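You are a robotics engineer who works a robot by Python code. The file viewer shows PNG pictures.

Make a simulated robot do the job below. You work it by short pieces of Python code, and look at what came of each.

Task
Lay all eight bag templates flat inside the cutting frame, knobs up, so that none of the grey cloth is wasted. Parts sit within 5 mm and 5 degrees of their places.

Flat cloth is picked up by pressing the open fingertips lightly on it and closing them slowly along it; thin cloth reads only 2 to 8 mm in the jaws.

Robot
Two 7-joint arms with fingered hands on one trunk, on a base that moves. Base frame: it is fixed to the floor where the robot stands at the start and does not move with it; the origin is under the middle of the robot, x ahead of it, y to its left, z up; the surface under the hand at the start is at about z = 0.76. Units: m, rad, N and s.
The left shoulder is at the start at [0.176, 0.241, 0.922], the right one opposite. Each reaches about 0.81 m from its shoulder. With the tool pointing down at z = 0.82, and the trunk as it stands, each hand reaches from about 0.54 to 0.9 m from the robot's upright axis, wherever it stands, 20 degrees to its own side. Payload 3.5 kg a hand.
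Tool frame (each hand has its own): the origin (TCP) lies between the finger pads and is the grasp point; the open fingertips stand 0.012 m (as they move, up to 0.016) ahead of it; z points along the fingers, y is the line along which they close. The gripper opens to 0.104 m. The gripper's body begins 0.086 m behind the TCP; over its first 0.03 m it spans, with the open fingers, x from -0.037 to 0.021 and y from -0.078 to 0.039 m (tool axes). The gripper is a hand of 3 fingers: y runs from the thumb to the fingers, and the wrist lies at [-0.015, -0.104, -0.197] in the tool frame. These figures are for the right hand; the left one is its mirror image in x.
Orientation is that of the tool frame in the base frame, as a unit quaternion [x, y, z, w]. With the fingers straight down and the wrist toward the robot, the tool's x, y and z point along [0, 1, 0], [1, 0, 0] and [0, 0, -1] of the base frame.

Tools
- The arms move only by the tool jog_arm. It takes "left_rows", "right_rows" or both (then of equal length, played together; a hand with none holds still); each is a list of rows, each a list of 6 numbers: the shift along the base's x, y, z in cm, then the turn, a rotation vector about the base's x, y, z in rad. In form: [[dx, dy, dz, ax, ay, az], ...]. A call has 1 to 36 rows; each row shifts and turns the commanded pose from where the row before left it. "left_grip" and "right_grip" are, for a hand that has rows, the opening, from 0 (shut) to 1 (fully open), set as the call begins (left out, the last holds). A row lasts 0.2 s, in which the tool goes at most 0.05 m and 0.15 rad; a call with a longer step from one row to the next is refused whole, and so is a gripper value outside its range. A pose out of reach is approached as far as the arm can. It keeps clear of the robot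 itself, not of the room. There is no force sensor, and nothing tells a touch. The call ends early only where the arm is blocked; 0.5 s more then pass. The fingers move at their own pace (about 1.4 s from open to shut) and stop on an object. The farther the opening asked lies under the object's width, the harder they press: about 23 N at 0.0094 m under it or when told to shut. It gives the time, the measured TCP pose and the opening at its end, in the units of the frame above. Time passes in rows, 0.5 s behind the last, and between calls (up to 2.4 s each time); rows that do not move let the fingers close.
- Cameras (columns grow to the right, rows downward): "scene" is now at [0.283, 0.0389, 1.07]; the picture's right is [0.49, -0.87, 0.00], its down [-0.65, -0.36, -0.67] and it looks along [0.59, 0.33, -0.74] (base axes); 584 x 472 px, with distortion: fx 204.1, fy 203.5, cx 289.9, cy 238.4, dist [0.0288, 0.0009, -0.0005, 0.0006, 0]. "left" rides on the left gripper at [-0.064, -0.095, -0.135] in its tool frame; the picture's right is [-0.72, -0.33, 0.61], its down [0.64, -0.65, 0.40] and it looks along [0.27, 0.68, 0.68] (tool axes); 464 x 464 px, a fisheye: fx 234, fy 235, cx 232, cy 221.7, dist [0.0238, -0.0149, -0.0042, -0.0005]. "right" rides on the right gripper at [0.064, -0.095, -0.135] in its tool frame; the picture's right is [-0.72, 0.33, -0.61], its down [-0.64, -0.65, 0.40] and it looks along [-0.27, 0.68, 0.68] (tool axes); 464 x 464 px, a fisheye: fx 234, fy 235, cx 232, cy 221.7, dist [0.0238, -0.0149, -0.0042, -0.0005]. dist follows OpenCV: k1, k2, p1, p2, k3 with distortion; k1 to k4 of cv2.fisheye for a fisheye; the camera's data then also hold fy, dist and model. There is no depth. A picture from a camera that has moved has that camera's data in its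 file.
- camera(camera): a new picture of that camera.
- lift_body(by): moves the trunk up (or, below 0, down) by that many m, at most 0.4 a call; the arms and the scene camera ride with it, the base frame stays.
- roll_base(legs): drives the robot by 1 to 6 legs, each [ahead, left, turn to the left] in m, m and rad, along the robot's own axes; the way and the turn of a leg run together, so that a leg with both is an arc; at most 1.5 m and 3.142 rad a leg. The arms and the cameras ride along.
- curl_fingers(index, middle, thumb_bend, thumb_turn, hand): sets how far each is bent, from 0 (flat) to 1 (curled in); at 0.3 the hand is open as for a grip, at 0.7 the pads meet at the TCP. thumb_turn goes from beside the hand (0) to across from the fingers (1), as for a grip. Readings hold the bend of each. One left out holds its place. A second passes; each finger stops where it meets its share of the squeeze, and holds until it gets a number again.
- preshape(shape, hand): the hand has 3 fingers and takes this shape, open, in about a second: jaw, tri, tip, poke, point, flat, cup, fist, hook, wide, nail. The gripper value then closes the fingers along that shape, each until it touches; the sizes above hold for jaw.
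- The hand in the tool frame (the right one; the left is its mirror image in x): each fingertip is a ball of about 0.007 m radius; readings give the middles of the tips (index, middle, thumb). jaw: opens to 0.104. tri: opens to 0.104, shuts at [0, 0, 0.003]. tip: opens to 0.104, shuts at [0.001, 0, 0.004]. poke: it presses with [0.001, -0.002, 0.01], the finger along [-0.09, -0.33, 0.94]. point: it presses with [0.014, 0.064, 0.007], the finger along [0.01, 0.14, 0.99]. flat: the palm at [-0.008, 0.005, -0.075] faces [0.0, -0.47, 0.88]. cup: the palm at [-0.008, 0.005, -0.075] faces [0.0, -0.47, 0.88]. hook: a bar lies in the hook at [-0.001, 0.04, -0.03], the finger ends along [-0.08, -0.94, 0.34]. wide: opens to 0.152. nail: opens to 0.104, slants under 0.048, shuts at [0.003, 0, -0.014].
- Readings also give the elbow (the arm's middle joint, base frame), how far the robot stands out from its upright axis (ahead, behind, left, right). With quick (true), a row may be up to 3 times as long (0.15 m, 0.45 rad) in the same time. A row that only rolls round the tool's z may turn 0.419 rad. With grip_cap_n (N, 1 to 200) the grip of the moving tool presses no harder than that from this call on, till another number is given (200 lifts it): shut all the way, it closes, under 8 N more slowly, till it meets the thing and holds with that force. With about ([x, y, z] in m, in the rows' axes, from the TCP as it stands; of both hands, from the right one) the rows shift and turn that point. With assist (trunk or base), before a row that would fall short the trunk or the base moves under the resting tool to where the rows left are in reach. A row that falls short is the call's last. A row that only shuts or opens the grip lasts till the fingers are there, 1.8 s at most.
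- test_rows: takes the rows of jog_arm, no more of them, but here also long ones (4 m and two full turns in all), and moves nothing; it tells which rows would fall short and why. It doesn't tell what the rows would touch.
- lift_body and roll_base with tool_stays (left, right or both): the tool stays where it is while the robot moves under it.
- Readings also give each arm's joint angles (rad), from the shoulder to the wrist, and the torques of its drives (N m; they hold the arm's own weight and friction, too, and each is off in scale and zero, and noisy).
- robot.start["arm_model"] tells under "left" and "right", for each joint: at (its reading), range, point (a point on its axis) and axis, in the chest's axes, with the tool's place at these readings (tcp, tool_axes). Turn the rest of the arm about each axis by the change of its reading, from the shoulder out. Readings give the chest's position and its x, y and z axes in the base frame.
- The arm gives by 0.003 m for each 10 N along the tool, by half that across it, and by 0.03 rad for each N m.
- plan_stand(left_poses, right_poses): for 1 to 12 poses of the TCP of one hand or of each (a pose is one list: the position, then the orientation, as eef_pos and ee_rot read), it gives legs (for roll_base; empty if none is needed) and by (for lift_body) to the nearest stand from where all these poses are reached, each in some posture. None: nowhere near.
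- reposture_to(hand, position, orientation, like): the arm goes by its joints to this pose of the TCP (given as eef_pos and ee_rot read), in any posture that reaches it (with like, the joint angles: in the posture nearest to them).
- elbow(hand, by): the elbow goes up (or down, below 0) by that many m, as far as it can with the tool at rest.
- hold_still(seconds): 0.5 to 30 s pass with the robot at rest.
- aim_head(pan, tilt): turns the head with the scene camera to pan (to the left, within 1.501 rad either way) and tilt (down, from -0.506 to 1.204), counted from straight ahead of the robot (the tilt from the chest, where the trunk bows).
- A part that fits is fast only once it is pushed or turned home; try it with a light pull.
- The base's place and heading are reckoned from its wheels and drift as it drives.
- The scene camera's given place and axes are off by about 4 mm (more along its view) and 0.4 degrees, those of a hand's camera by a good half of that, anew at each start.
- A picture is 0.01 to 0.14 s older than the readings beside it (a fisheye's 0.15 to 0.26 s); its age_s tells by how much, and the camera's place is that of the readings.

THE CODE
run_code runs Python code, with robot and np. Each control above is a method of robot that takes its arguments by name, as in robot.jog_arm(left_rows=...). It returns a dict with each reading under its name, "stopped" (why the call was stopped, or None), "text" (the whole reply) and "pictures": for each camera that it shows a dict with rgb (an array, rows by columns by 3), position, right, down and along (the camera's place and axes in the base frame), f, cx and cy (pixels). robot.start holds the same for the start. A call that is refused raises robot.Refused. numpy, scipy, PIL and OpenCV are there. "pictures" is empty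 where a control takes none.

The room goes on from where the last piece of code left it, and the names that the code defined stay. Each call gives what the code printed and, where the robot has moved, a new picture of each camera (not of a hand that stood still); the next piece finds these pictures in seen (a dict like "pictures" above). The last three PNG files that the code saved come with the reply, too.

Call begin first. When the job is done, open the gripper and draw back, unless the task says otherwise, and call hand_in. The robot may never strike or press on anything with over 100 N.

Request:
begin()

```text
The code runs in /workdir/runs/start0.
time: 0.0
left_eef_pos: [0.4004, 0.4024, 1.0606]
left_ee_rot: [0.707, 0.707, 0.0, 0.0]
left_grip_width: 0.1035
left_shape: jaw
left_bend: [0.3, 0.3, 0.3, 0.97]
left_fingertips: [[-0.0063, 0.0582, 0.0022], [0.0106, 0.0586, 0.0032], [-0.0005, -0.059, 0.0017]]
left_joint angles: [0.836, 1.916, 0.684, 1.834, 2.012, -1.847, 0.489]
left_joint torques: [1.75, 8.47, 3.24, -1.34, -0.22, 0.56, 0.03]
left_elbow: [0.1531, 0.5173, 1.0411]
right_eef_pos: [0.5626, -0.0087, 1.0268]
right_ee_rot: [0.707, 0.707, -0.001, 0.0]
right_grip_width: 0.1037
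right_shape: jaw
right_bend: [0.3, 0.3, 0.3, 0.97]
right_fingertips: [[0.0064, 0.0585, 0.0027], [-0.0109, 0.0595, 0.0038], [-0.0006, -0.0594, 0.0021]]
right_joint angles: [2.506, 0.145, -1.101, 1.487, -1.789, 1.995, -1.885]
right_joint torques: [12.18, 1.41, 5.63, -1.56, -0.44, -0.2, 0.01]
right_elbow: [0.4386, -0.2572, 1.0734]
trunk travel left (down, up): [-0.025, 0.729]
robot x, y, heading: [0.0001, -0.0014, 0.003]
stands out: [0.638, 0.24, 0.589, 0.328]
chest position: [0.1584, -0.0001, 0.9314]
chest axes: [[0.8984, 0.0, -0.4392], [0.0, 1.0, 0.0], [0.4392, 0.0, 0.8984]]
head pan, tilt: [0.508, 0.834]
at 0 s; pictures: scene, right, left
```

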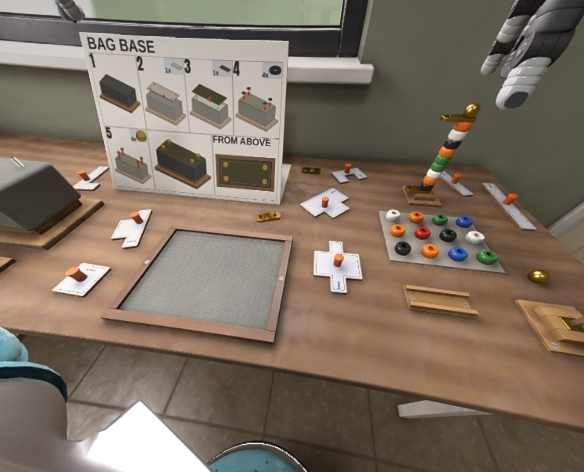

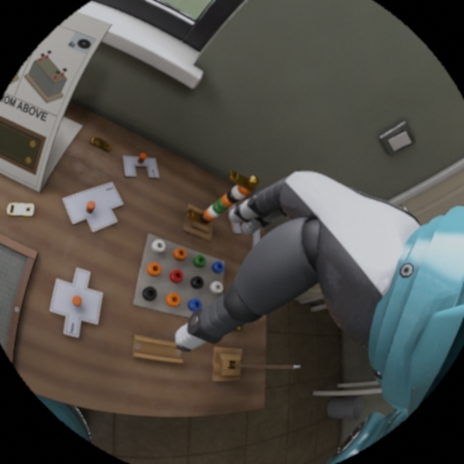

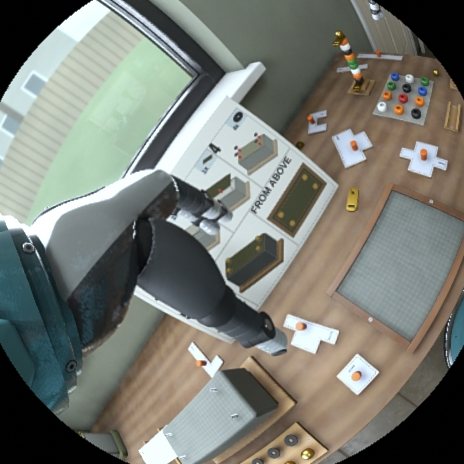

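```python
import numpy as np, cv2, os, json
from PIL import Image
print(os.getcwd())
st=robot.start
print(st.keys())
for k,v in st['pictures'].items():
    print(k,{a:(b if a!='rgb' else b.shape) for a,b in v.items()})
print(st['arm_model'])
def up(img,name,s=3,box=None):
    if box is not None:
        x0,y0,x1,y1=box; img=img[y0:y1,x0:x1]
    im=cv2.resize(img,None,fx=s,fy=s,interpolation=cv2.INTER_CUBIC)
    Image.fromarray(im).save(name)
up(st['pictures']['scene']['rgb'],'a.png',3)
up(st['pictures']['left']['rgb'],'b.png',3)
up(st['pictures']['right']['rgb'],'c.png',3)
```

```text
/workdir/runs/start0
dict_keys(['stopped', 'text', 'time', 'left_eef_pos', 'left_ee_rot', 'left_grip_width', 'left_shape', 'left_bend', 'left_fingertips', 'left_joint angles', 'left_joint torques', 'left_elbow', 'right_eef_pos', 'right_ee_rot', 'right_grip_width', 'right_shape', 'right_bend', 'right_fingertips', 'right_joint angles', 'right_joint torques', 'right_elbow', 'trunk travel left (down, up)', 'robot x, y, heading', 'stands out', 'chest position', 'chest axes', 'head pan, tilt', 'pictures', 'arm_model'])
scene {'position': array([0.283 , 0.0389, 1.07  ]), 'right': array([ 0.4867, -0.8735,  0.    ]), 'down': array([-0.647 , -0.3605, -0.6718]), 'along': array([ 0.5869,  0.327 , -0.7407]), 'f': 204.1, 'cx': 289.9, 'cy': 238.4, 'fy': 203.5, 'dist': array([ 0.0288,  0.0009, -0.0005,  0.0006,  0.    ]), 'model': 'radial', 'age_s': 0.023, 'rgb': (472, 584, 3)}
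right {'position': array([0.4673, 0.0544, 1.1632]), 'right': array([ 0.3265, -0.7192,  0.6133]), 'down': array([-0.6525, -0.641 , -0.4043]), 'along': array([ 0.6839, -0.2681, -0.6785]), 'f': 234.0, 'cx': 232.0, 'cy': 221.7, 'fy': 235.0, 'dist': array([ 0.0238, -0.0149, -0.0042, -0.0005]), 'model': 'fisheye', 'age_s': 0.197, 'rgb': (464, 464, 3)}
left {'position': array([0.3063, 0.337 , 1.1968]), 'right': array([-0.3269, -0.7182, -0.6143]), 'down': array([-0.6522,  0.6418, -0.4033]), 'along': array([ 0.6841,  0.2688, -0.6781]), 'f': 234.0, 'cx': 232.0, 'cy': 221.7, 'fy': 235.0, 'dist': array([ 0.0238, -0.0149, -0.0042, -0.0005]), 'model': 'fisheye', 'age_s': 0.222, 'rgb': (464, 464, 3)}
{'left': {'at': [0.83531, 1.9162, 0.68347, 1.83469, 2.01324, -1.84603, 0.48799], 'range': [[-1.15192, 2.96706], [-0.40143, 2.56563], [-2.56563, 2.56563], [0.03491, 2.51327], [-2.86234, 2.86234], [-2.00713, 2.00713], [-3.00197, 3.00197]], 'point': [[0.02, 0.1735, 0.0], [0.02, 0.2405, 0.0], [-0.0027, 0.3257, 0.0206], [-0.0534, 0.5182, 0.0965], [-0.0471, 0.5024, 0.1885], [-0.0202, 0.4169, 0.3553], [0.0289, 0.4169, 0.3304]], 'axis': [[0.0, -1.0, 0.0], [0.6709, 0.0, 0.7415], [0.2511, -0.9409, -0.2272], [0.9647, 0.2626, -0.0213], [-0.1424, 0.4519, -0.8806], [-0.2127, -0.8829, -0.4186], [-0.8916, 0.0001, 0.4529]], 'slides': [False, False, False, False, False, False, False], 'tcp': [0.1603, 0.4018, 0.224], 'tool_axes': [[0.0004, 1.0, 0.0007], [0.8982, -0.0007, 0.4395], [0.4395, 0.0004, -0.8982]]}, 'right': {'at': [2.50699, 0.14486, -1.1006, 1.4865, -1.78861, 1.99421, -1.88583], 'range': [[-1.15192, 2.96706], [-0.40143, 2.56563], [-2.56563, 2.56563], [0.03491, 2.51327], [-2.86234, 2.86234], [-2.00713, 2.00713], [-3.00197, 3.00197]], 'point': [[0.02, -0.1735, 0.0], [0.02, -0.2405, 0.0], [0.0731, -0.2536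, 0.0721], [0.1886, -0.2587, 0.251], [0.1849, -0.1877, 0.312], [0.1398, -0.0236, 0.3949], [0.1888, -0.0236, 0.3699]], 'axis': [[0.0, -1.0, 0.0], [0.8053, 0.0, -0.5929], [0.5866, -0.1443, 0.7969], [-0.7567, -0.4484, 0.4758], [-0.2383, 0.8668, 0.438], [-0.4309, 0.3098, -0.8475], [0.8914, 0.0, -0.4532]], 'slides': [False, False, False, False, False, False, False], 'tcp': [0.3203, -0.0085, 0.2635], 'tool_axes': [[0.0, 1.0, 0.0], [0.8984, 0.0, 0.4391], [0.4391, 0.0, -0.8984]]}}
at 0 s; pictures: a.png, b.png, c.png
```

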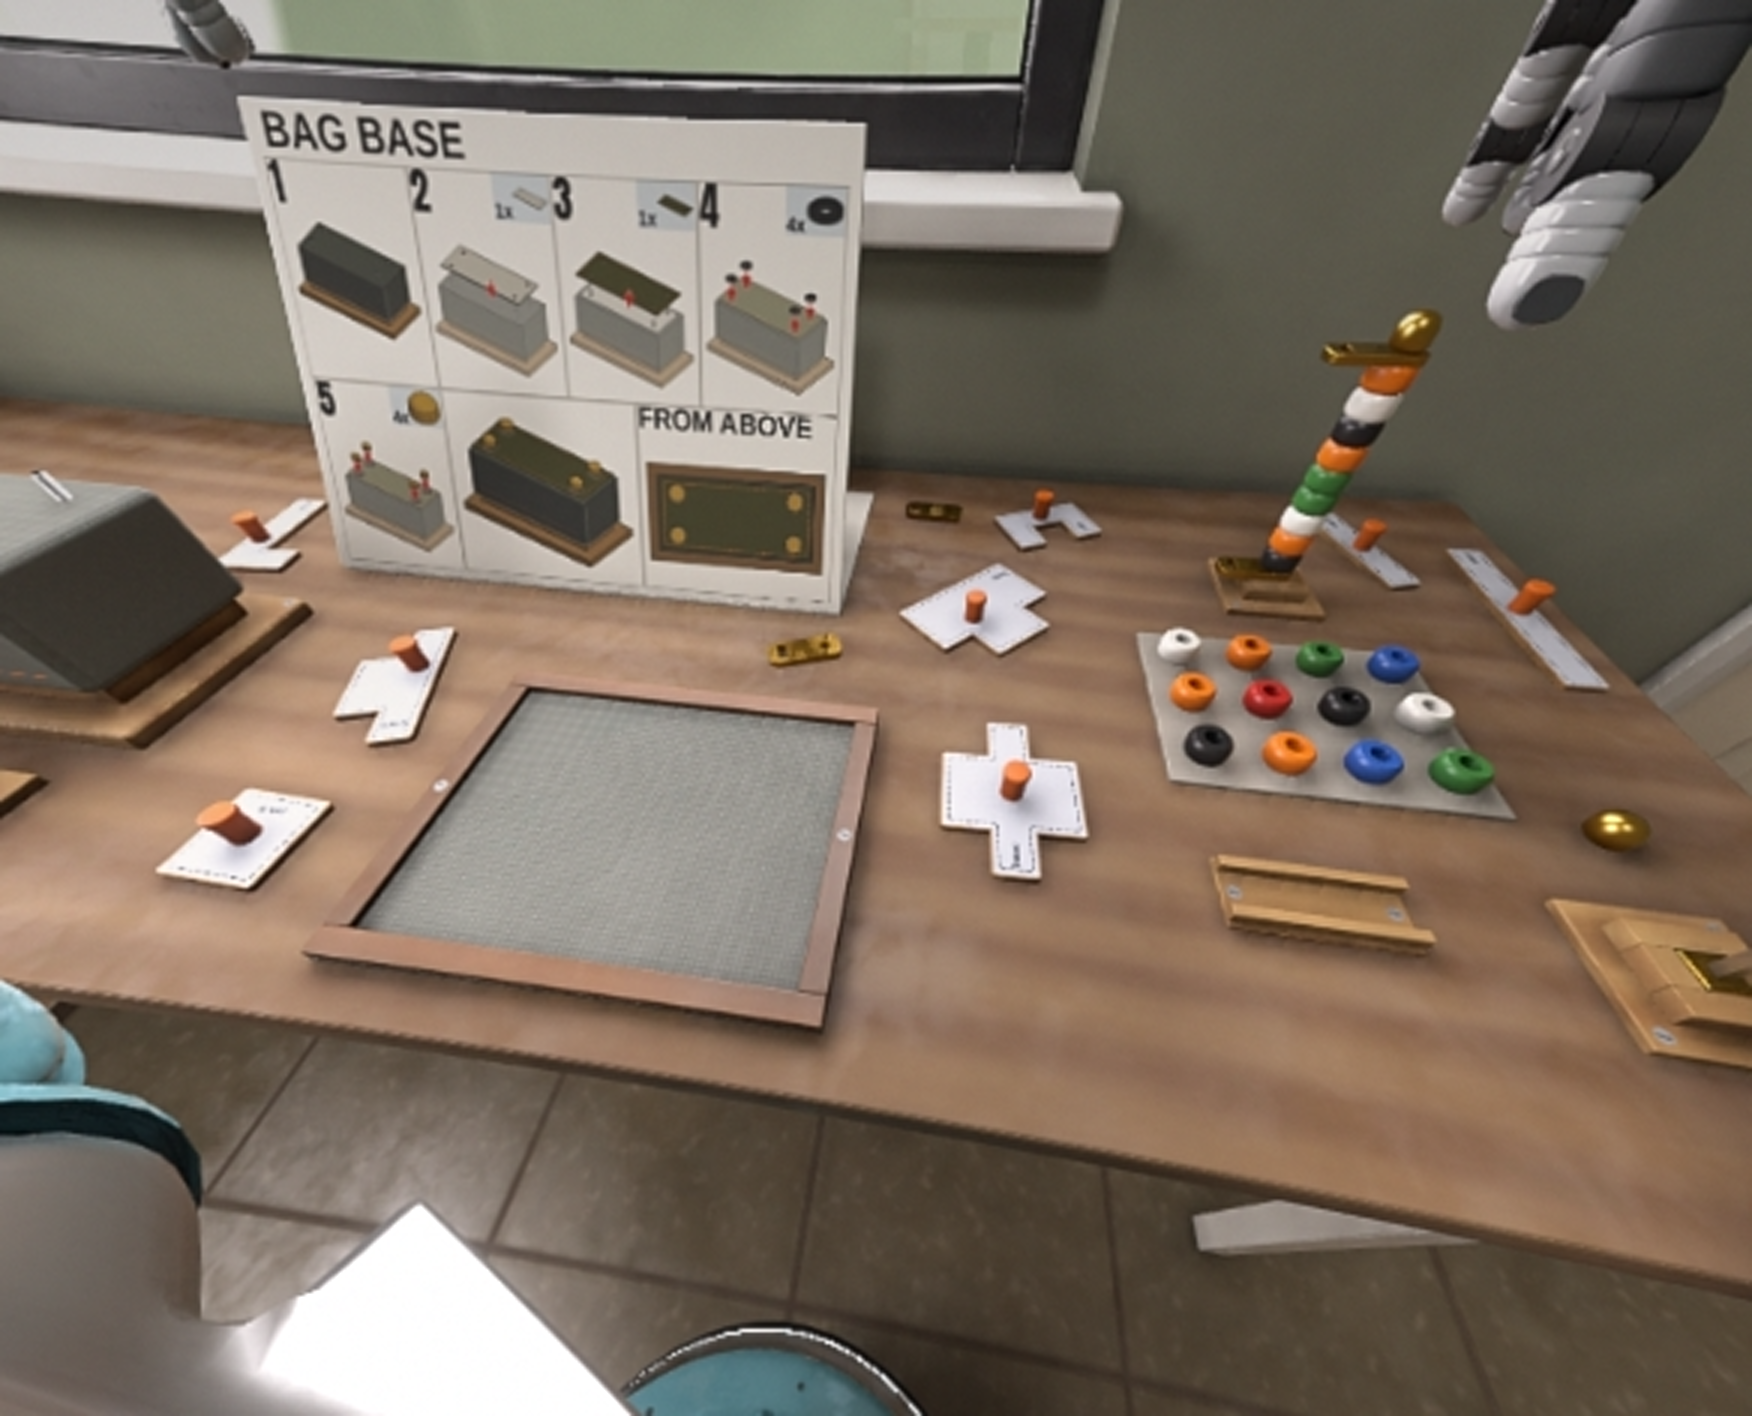

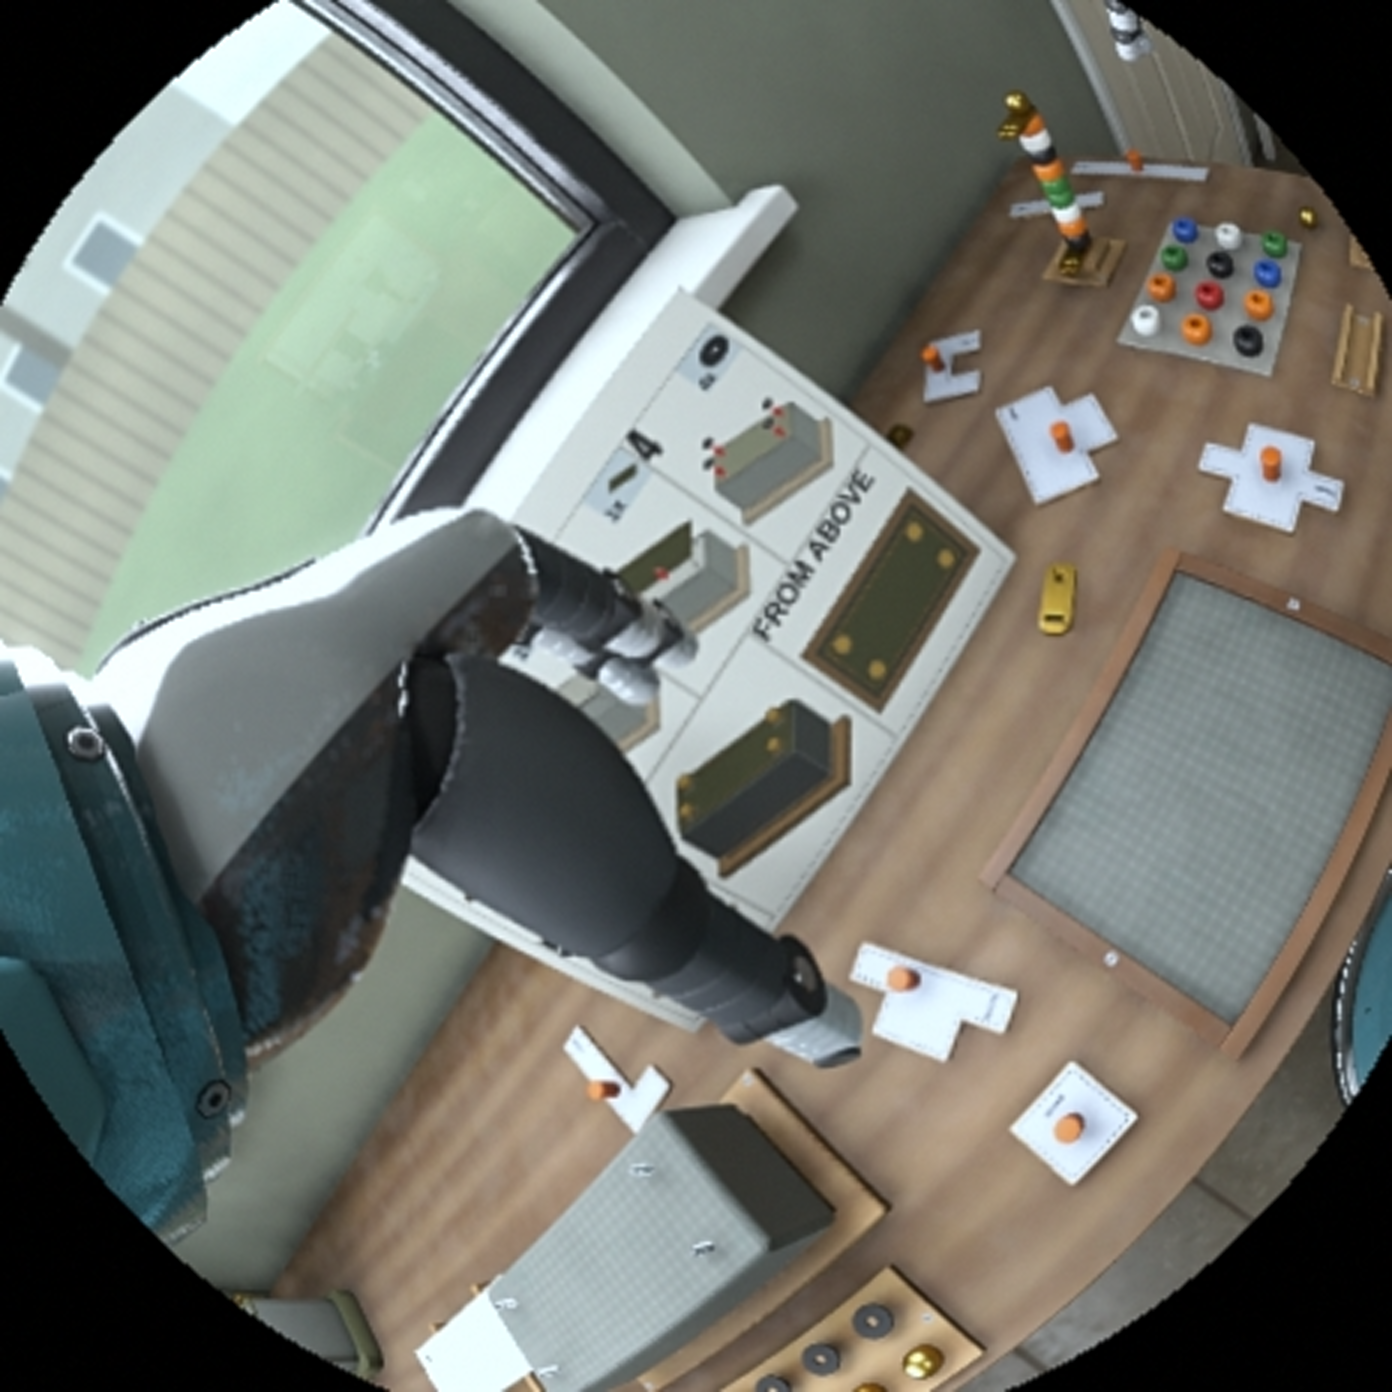

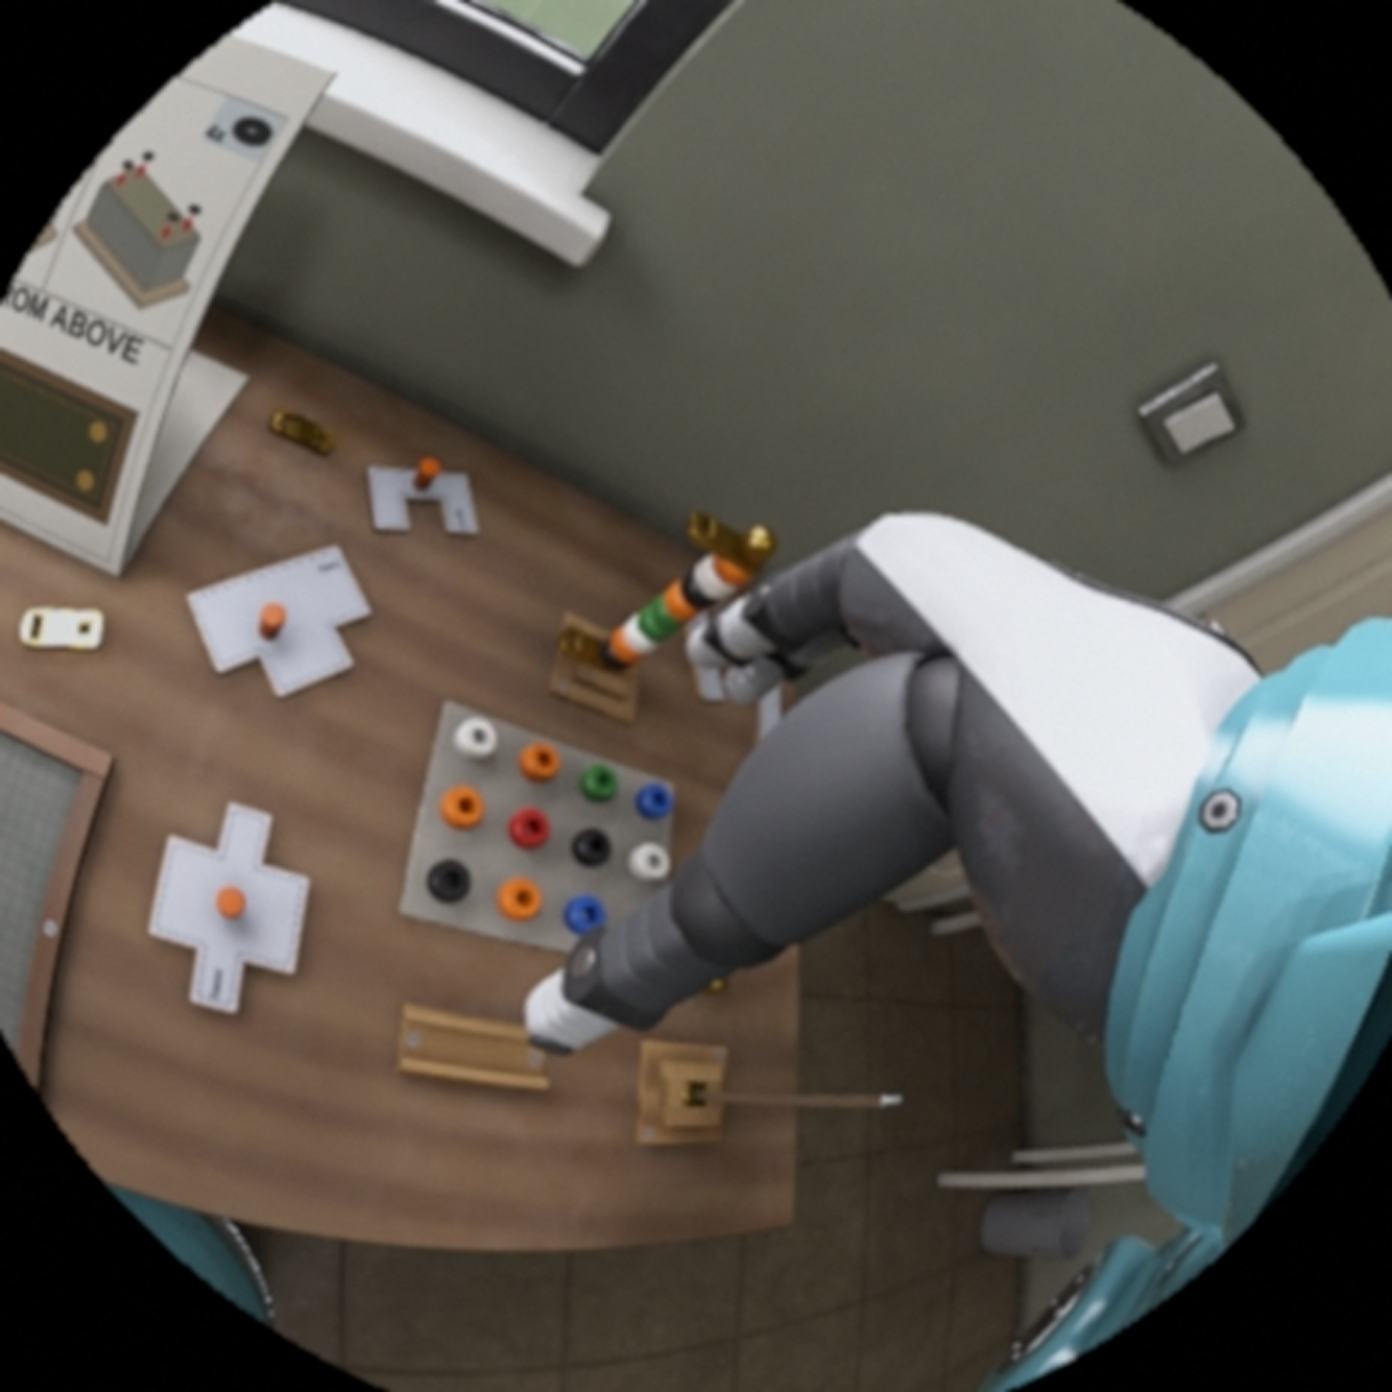

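```python
from scipy.spatial.transform import Rotation as Rot
def proj(pic,P):
    P=np.asarray(P,float); sh=P.shape[:-1]; P=P.reshape(-1,3)-pic['position']
    x=P@pic['right'];y=P@pic['down'];z=P@pic['along']
    d=pic['dist']
    if pic['model']=='fisheye':
        r=np.hypot(x,y);th=np.arctan2(r,z)
        td=th*(1+d[0]*th**2+d[1]*th**4+d[2]*th**6+d[3]*th**8)
        s=td/np.maximum(r,1e-12)
        u=pic['f']*x*s+pic['cx'];v=pic['fy']*y*s+pic['cy']
        bad=th>1.25
    else:
        zz=np.maximum(z,1e-3);a=x/zz;b=y/zz;r2=a*a+b*b
        k=1+d[0]*r2+d[1]*r2**2+d[4]*r2**3
        u=pic['f']*(a*k+2*d[2]*a*b+d[3]*(r2+2*a*a))+pic['cx']
        v=pic['fy']*(b*k+d[2]*(r2+2*b*b)+2*d[3]*a*b)+pic['cy']
        bad=(z<0.02)|(r2>6)
    u=np.where(bad,-1000,u);v=np.where(bad,-1000,v)
    return np.stack([u,v],-1).reshape(sh+(2,))
def ray(pic,uv):
    uv=np.asarray(uv,float).reshape(-1,2)
    K=np.array([[pic['f'],0,pic['cx']],[0,pic['fy'],pic['cy']],[0,0,1]])
    d=pic['dist']
    if pic['model']=='fisheye':
        a=(uv[:,0]-pic['cx'])/pic['f'];b=(uv[:,1]-pic['cy'])/pic['fy'];td=np.hypot(a,b);th=td.copy()
        for i in range(20):
            f=th*(1+d[0]*th**2+d[1]*th**4+d[2]*th**6+d[3]*th**8)-td
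            df=1+3*d[0]*th**2+5*d[1]*th**4+7*d[2]*th**6+9*d[3]*th**8
            th-=f/df
        s=np.sin(th)/np.maximum(td,1e-12)
        c=np.stack([a*s,b*s,np.cos(th)],-1)
    else:
        n=cv2.undistortPointsIter(uv.reshape(-1,1,2),K,d,None,None,(cv2.TERM_CRITERIA_COUNT,50,0)).reshape(-1,2)
        c=np.c_[n,np.ones(len(n))];c/=np.linalg.norm(c,axis=1,keepdims=True)
    return c@np.array([pic['right'],pic['down'],pic['along']])
def hit(pic,uv,z):
    r=ray(pic,uv);t=(z-pic['position'][2])/r[:,2]
    return pic['position']+r*t[:,None]
def tri(obs):
    A=np.zeros((3,3));b=np.zeros(3)
    for pic,uv in obs:
        r=ray(pic,uv)[0];M=np.eye(3)-np.outer(r,r);A+=M;b+=M@pic['position']
    p=np.linalg.solve(A,b)
    return p,[np.round(proj(pic,p)-uv,2) for pic,uv in obs]
def ortho(pic,xr,yr,z,res=0.001,grid=0.05):
    # image: up = +x, left = +y
    xs=np.arange(xr[1],xr[0],-res);ys=np.arange(yr[1],yr[0],-res)
    Y,X=np.meshgrid(ys,xs);P=np.stack([X,Y,np.full_like(X,z)],-1)
    uv=proj(pic,P).astype(np.float32)
    im=cv2.remap(pic['rgb'],uv[...,0],uv[...,1],cv2.INTER_CUBIC)
    im=np.ascontiguousarray(im)
    if grid:
        for x in np.arange(np.ceil(xr[0]/grid)*grid,xr[1],grid):
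            r=int(round((xr[1]-x)/res));cv2.line(im,(0,r),(12,r),(255,255,0),1);cv2.putText(im,'%.2f'%x,(14,r+4),0,0.4,(255,255,0),1)
            for y in np.arange(np.ceil(yr[0]/grid)*grid,yr[1],grid):
                c=int(round((yr[1]-y)/res));cv2.drawMarker(im,(c,r),(0,255,255),cv2.MARKER_CROSS,5,1)
        for y in np.arange(np.ceil(yr[0]/grid)*grid,yr[1],grid):
            c=int(round((yr[1]-y)/res));cv2.line(im,(c,0),(c,12),(255,255,0),1);cv2.putText(im,'%.2f'%y,(c-15,24),0,0.4,(255,255,0),1)
    return im
def save(im,n): Image.fromarray(im).save(n)
P0=st['pictures']
for k,n in zip(['scene','left','right'],'abc'):
    save(ortho(P0[k],(0.1,1.1),(-0.5,0.9),0.76,0.001),n+'.png')
```

```text
at 0 s; pictures: a.png, b.png, c.png
```

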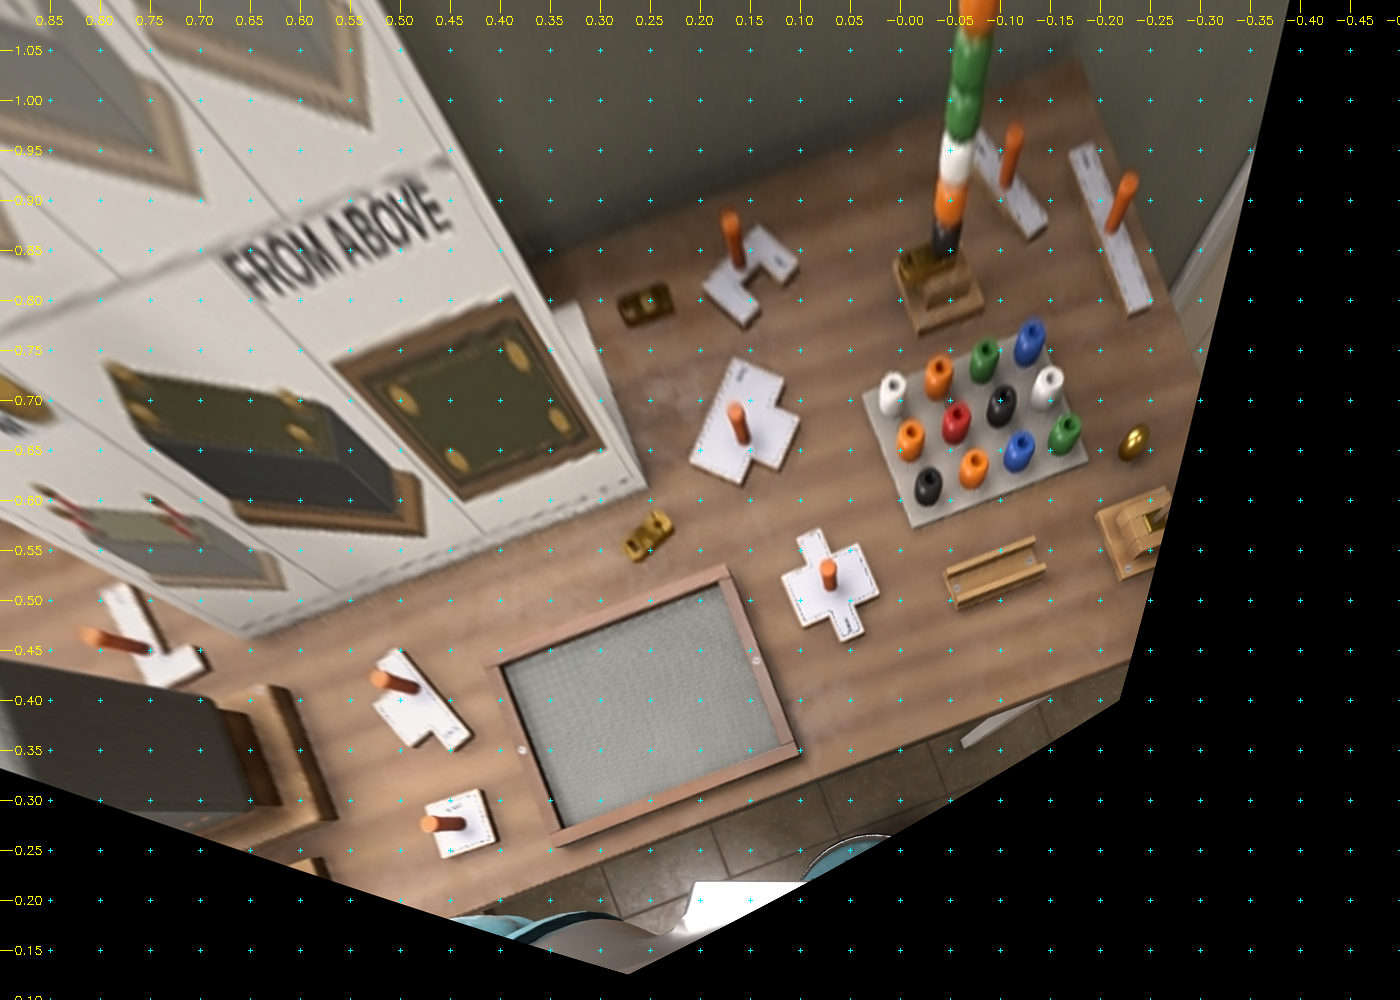

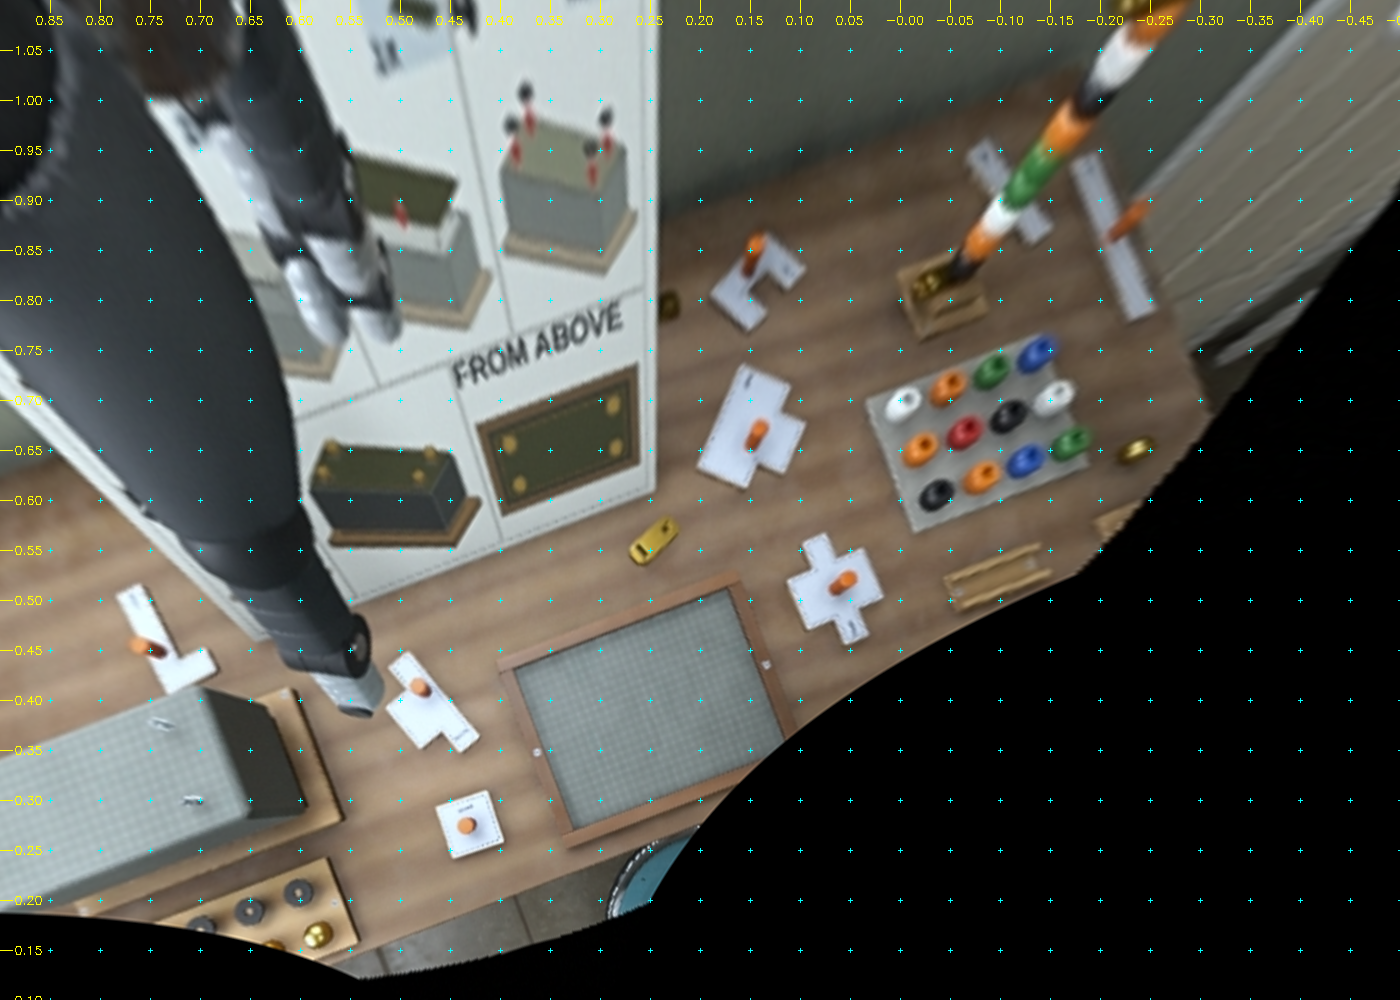

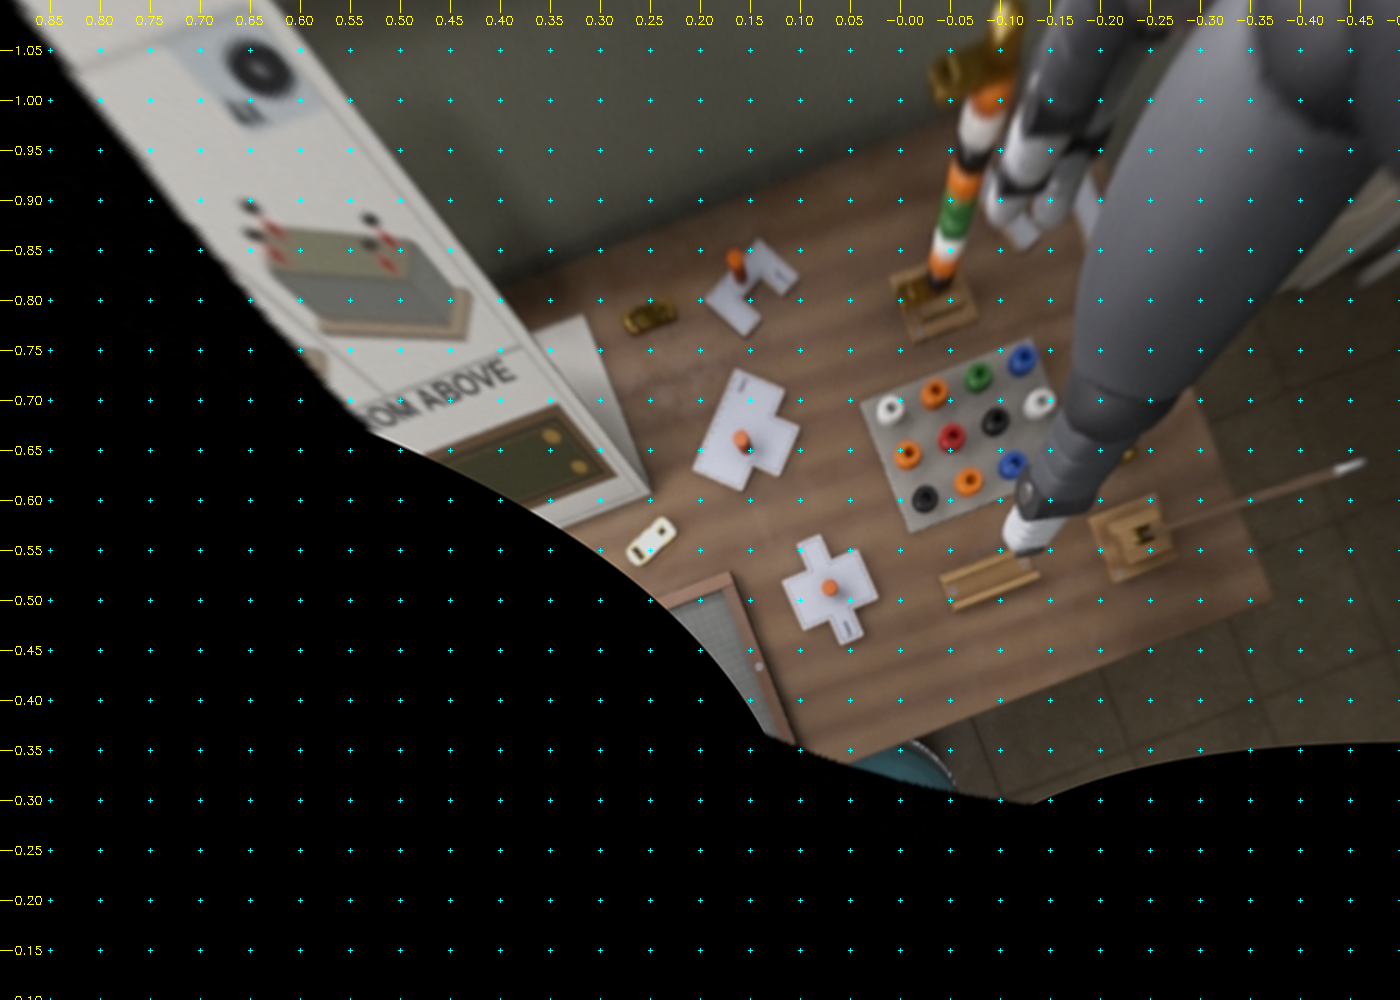

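```python
import time
cent={'sq':(0.277,0.43),'ts':(0.40,0.475),'L':(0.46,0.74),'cr':(0.51,0.07),'tb':(0.67,0.155),'U':(0.82,0.15),'s4':(0.905,-0.105),'s6':(0.865,-0.21)}
for cam,n in zip(['scene','left','right'],'abc'):
    ims=[]
    for k,c in cent.items():
        ims.append(ortho(P0[cam],(c[0]-0.1,c[0]+0.1),(c[1]-0.1,c[1]+0.1),0.765,0.0005,0)[:400,:400])
    save(np.vstack([np.hstack(ims[:4]),np.hstack(ims[4:])]),n+'.png')
# triangulate screw on frame right side
for name,obs in {'screwR':[('scene',(843,835)),('left',(1293,603)),('right',(50,928))],'screwL':[('scene',(440,786)),('left',(1111,958))],
 'crossknobtop':[('scene',(1016,768)),('left',(1270,455)),('right',(230,900))],
 'crosscorner':[('scene',(1039,878)),('left',(1338,510)),('right',(237,1011))],
 'beadtop':[('scene',(1418,328)),('left',(1017,102)),('right',(759,541))],
 'boardtopR':[('scene',(866,123)),('left',(680,289)),('right',(335,72))],
 'boardbotR':[('scene',(838,612)),('left',(1016,558)),('right',(122,574))],
 'sill':[('scene',(1118,196)),('left',(779,186)),('right',(608,212))],
 }.items():
    print(name,tri([(P0[c],(np.array(uv)+0.5)/3-0.5) for c,uv in obs]))
```

```text
screwR (array([0.43363096, 0.13934669, 0.77157055]), [array([0.63, 0.15]), array([-0.41, -0.12]), array([-0.64,  0.25])])
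screwL (array([0.34674084, 0.36213959, 0.7744661 ]), [array([ 0.01, -0.09]), array([ 0.07, -0.01])])
crossknobtop (array([0.50947233, 0.07030859, 0.78936852]), [array([-0.2 ,  0.55]), array([-0.54, -0.64]), array([-0.3 ,  0.32])])
crosscorner (array([0.46770791, 0.03788698, 0.74514728]), [array([-2.71,  4.13]), array([-0.98, -3.9 ]), array([-0.76, -1.41])])
beadtop (array([ 0.79274306, -0.03279881,  0.94881403]), [array([-2.85,  1.14]), array([ 0.15, -0.31]), array([1.47, 0.32])])
boardtopR (array([0.74324673, 0.29921051, 1.02573351]), [array([-0.15,  2.8 ]), array([ 0.1 , -0.85]), array([ 0.31, -1.72])])
boardbotR (array([0.60686604, 0.24725816, 0.76600177]), [array([0.6 , 0.84]), array([-0.55, -0.73]), array([-1.11, -0.4 ])])
sill (array([0.87558962, 0.16800465, 0.98807841]), [array([-0.7 , -0.41]), array([-1.56, -1.23]), array([-1.07,  2.9 ])])
at 0 s; pictures: a.png, b.png, c.png
```

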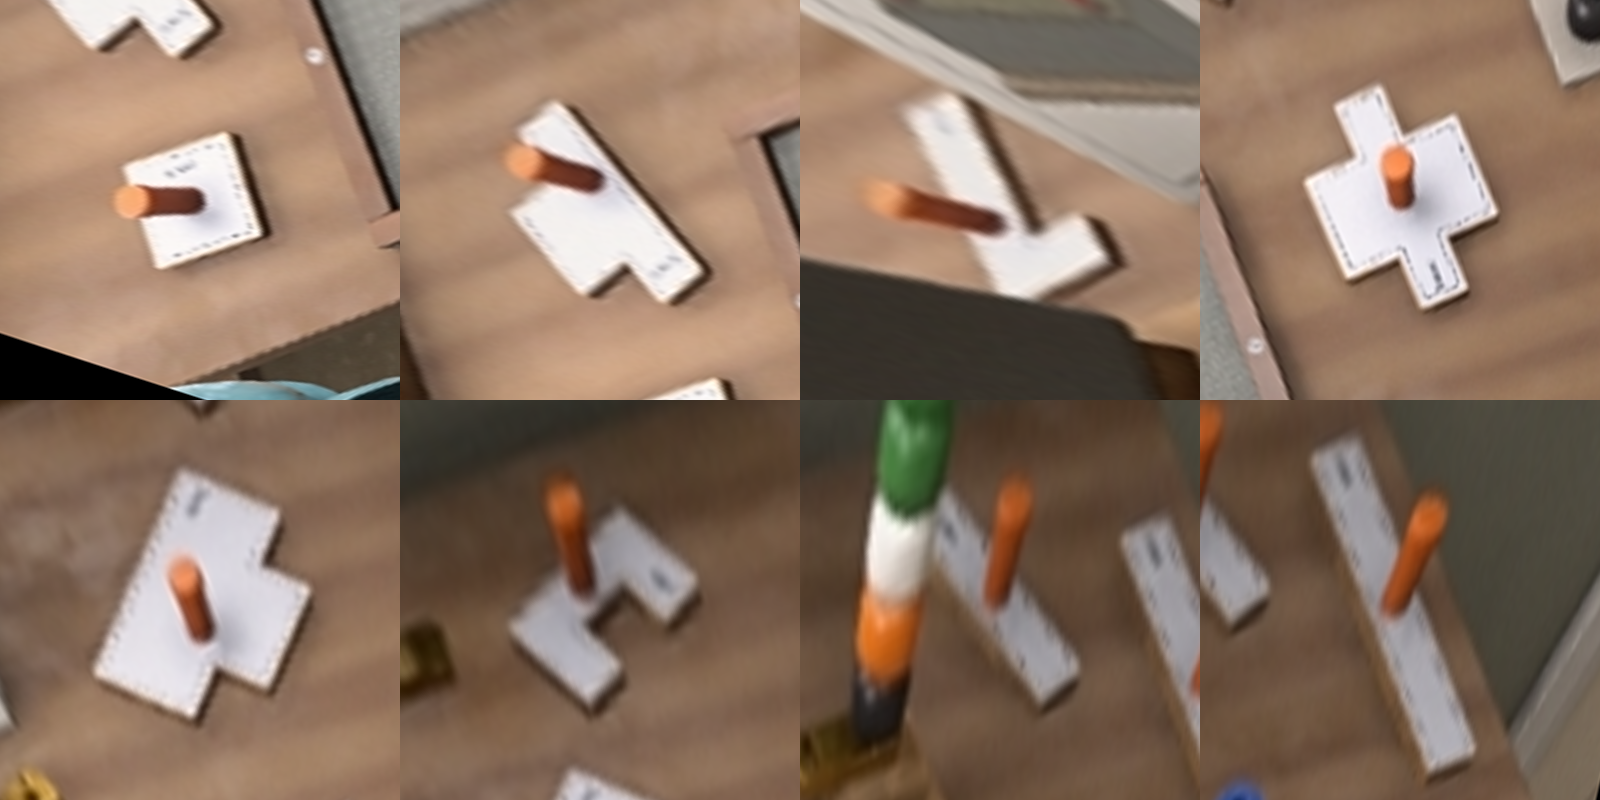

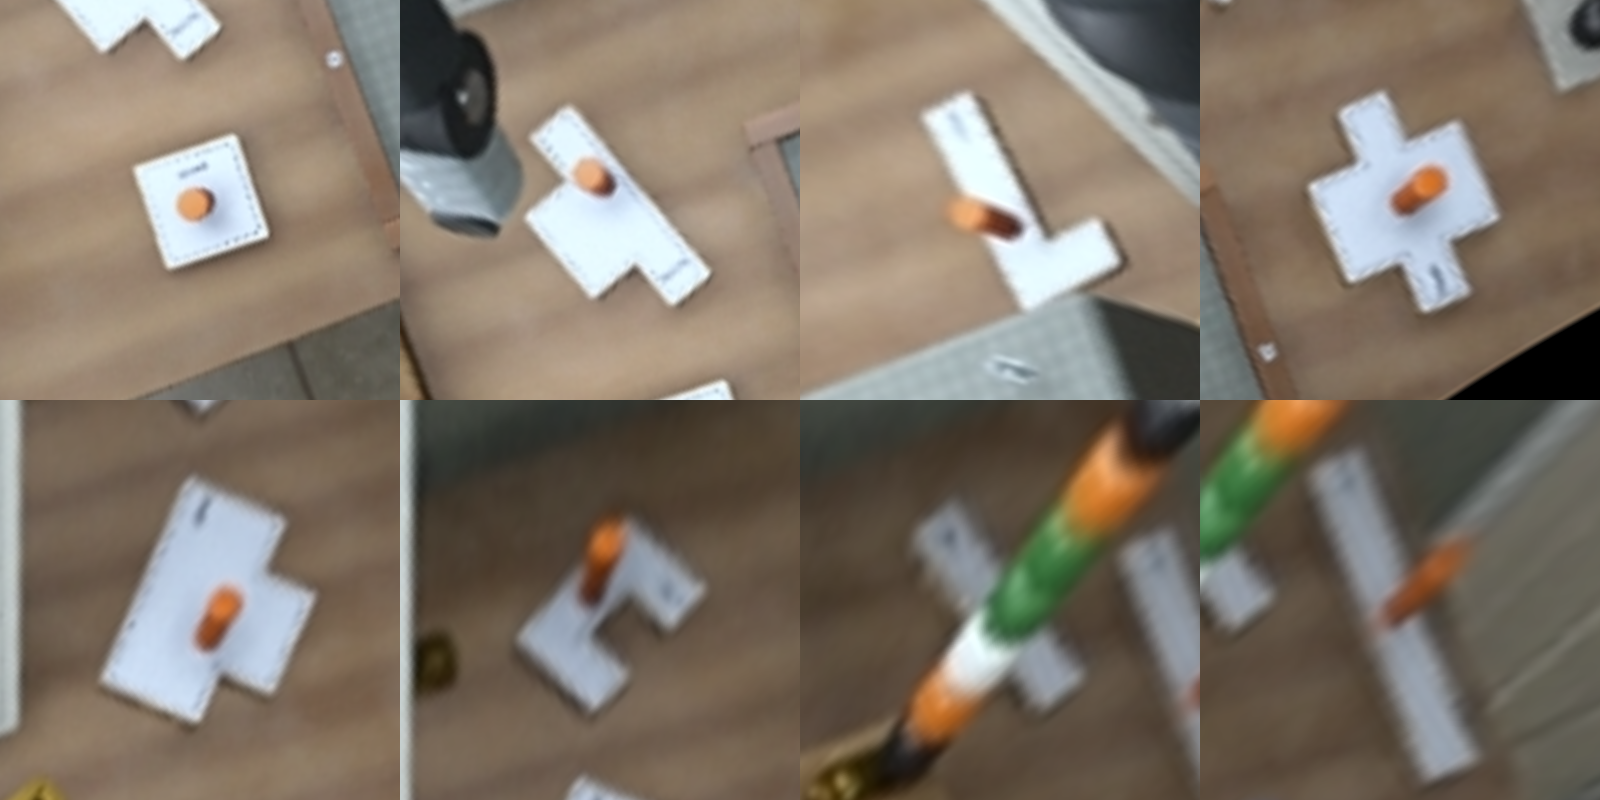

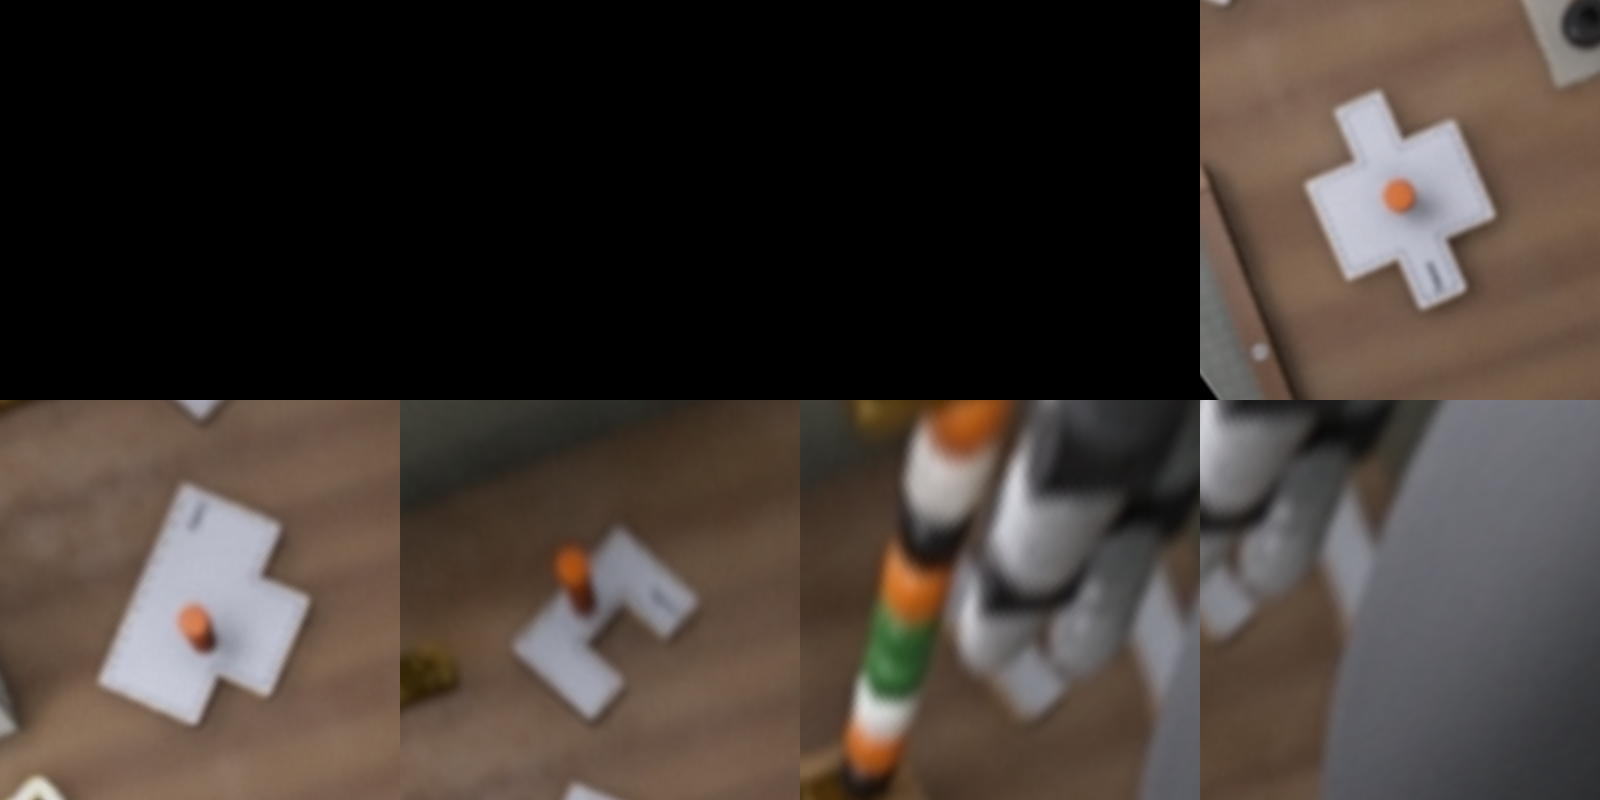

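```python
# cells as (i,j): i = right, j = up in a true top view
shapes={
'sq':[(0,0),(1,0),(0,1),(1,1)],
'ts':[(1,0),(1,1),(1,2),(1,3),(0,1),(0,2)],
'L':[(0,0),(0,1),(0,2),(0,3),(1,0)],
'cr':[(1,0),(1,3)]+[(i,j) for i in range(3) for j in (1,2)],
'tb':[(i,j) for i in range(2) for j in range(4)]+[(2,1),(2,2)],
'U':[(0,0),(0,1),(1,1),(2,1),(2,0)],
's4':[(0,j) for j in range(4)],
's6':[(0,j) for j in range(6)]}
knob={'sq':(1,1),'ts':(1.5,2.5),'L':(0.5,1.5),'cr':(1.5,2),'tb':(1.5,1.5),'U':(1.5,1.5),'s4':(0.5,2),'s6':(0.5,3)}
def rots(c):
    out=[];seen_=set()
    for k in range(4):
        m=np.array(c);m=m-m.min(0);t=tuple(sorted(map(tuple,m.tolist())))
        if t not in seen_: seen_.add(t);out.append((k,t))
        c=[(-j,i) for i,j in c]
    return out
W,H=8,6
sols=[]
RS={k:rots(v) for k,v in shapes.items()}
def solve(g,left,pl):
    if not left: sols.append((dict(g),list(pl)));return
    e=next((i,j) for i in range(W) for j in range(H) if (i,j) not in g)
    for n in left:
        for k,t in RS[n]:
            o=(e[0]-t[0][0],e[1]-t[0][1]);cs=[(a+o[0],b+o[1]) for a,b in t]
            if all(0<=a<W and 0<=b<H and (a,b) not in g for a,b in cs):
                for c in cs:g[c]=n
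                solve(g,[m for m in left if m!=n],pl+[(n,k,o)])
                for c in cs:del g[c]
solve({},list(shapes),[])
print(len(sols))
for g,pl in sols:
    print(pl)
    for j in range(H-1,-1,-1): print(' '.join('%-2s'%g[(i,j)] for i in range(W)))
```

```text
2
[('L', 3, (0, 0)), ('U', 1, (0, 2)), ('s4', 1, (0, 5)), ('s6', 1, (1, 0)), ('cr', 1, (1, 2)), ('sq', 0, (4, 1)), ('tb', 3, (4, 3)), ('ts', 0, (6, 0))]
s4 s4 s4 s4 tb tb tb tb
U  U  cr cr tb tb tb tb
U  cr cr cr cr tb tb ts
U  U  cr cr sq sq ts ts
L  L  L  L  sq sq ts ts
L  s6 s6 s6 s6 s6 s6 ts
[('tb', 1, (0, 0)), ('ts', 2, (0, 2)), ('s6', 1, (1, 5)), ('sq', 0, (2, 3)), ('cr', 1, (3, 1)), ('s4', 1, (4, 0)), ('L', 1, (4, 4)), ('U', 3, (6, 1))]
ts s6 s6 s6 s6 s6 s6 L 
ts ts sq sq L  L  L  L 
ts ts sq sq cr cr U  U 
ts tb tb cr cr cr cr U 
tb tb tb tb cr cr U  U 
tb tb tb tb s4 s4 s4 s4
at 0 s; pictures: none, as the robot has not moved
```

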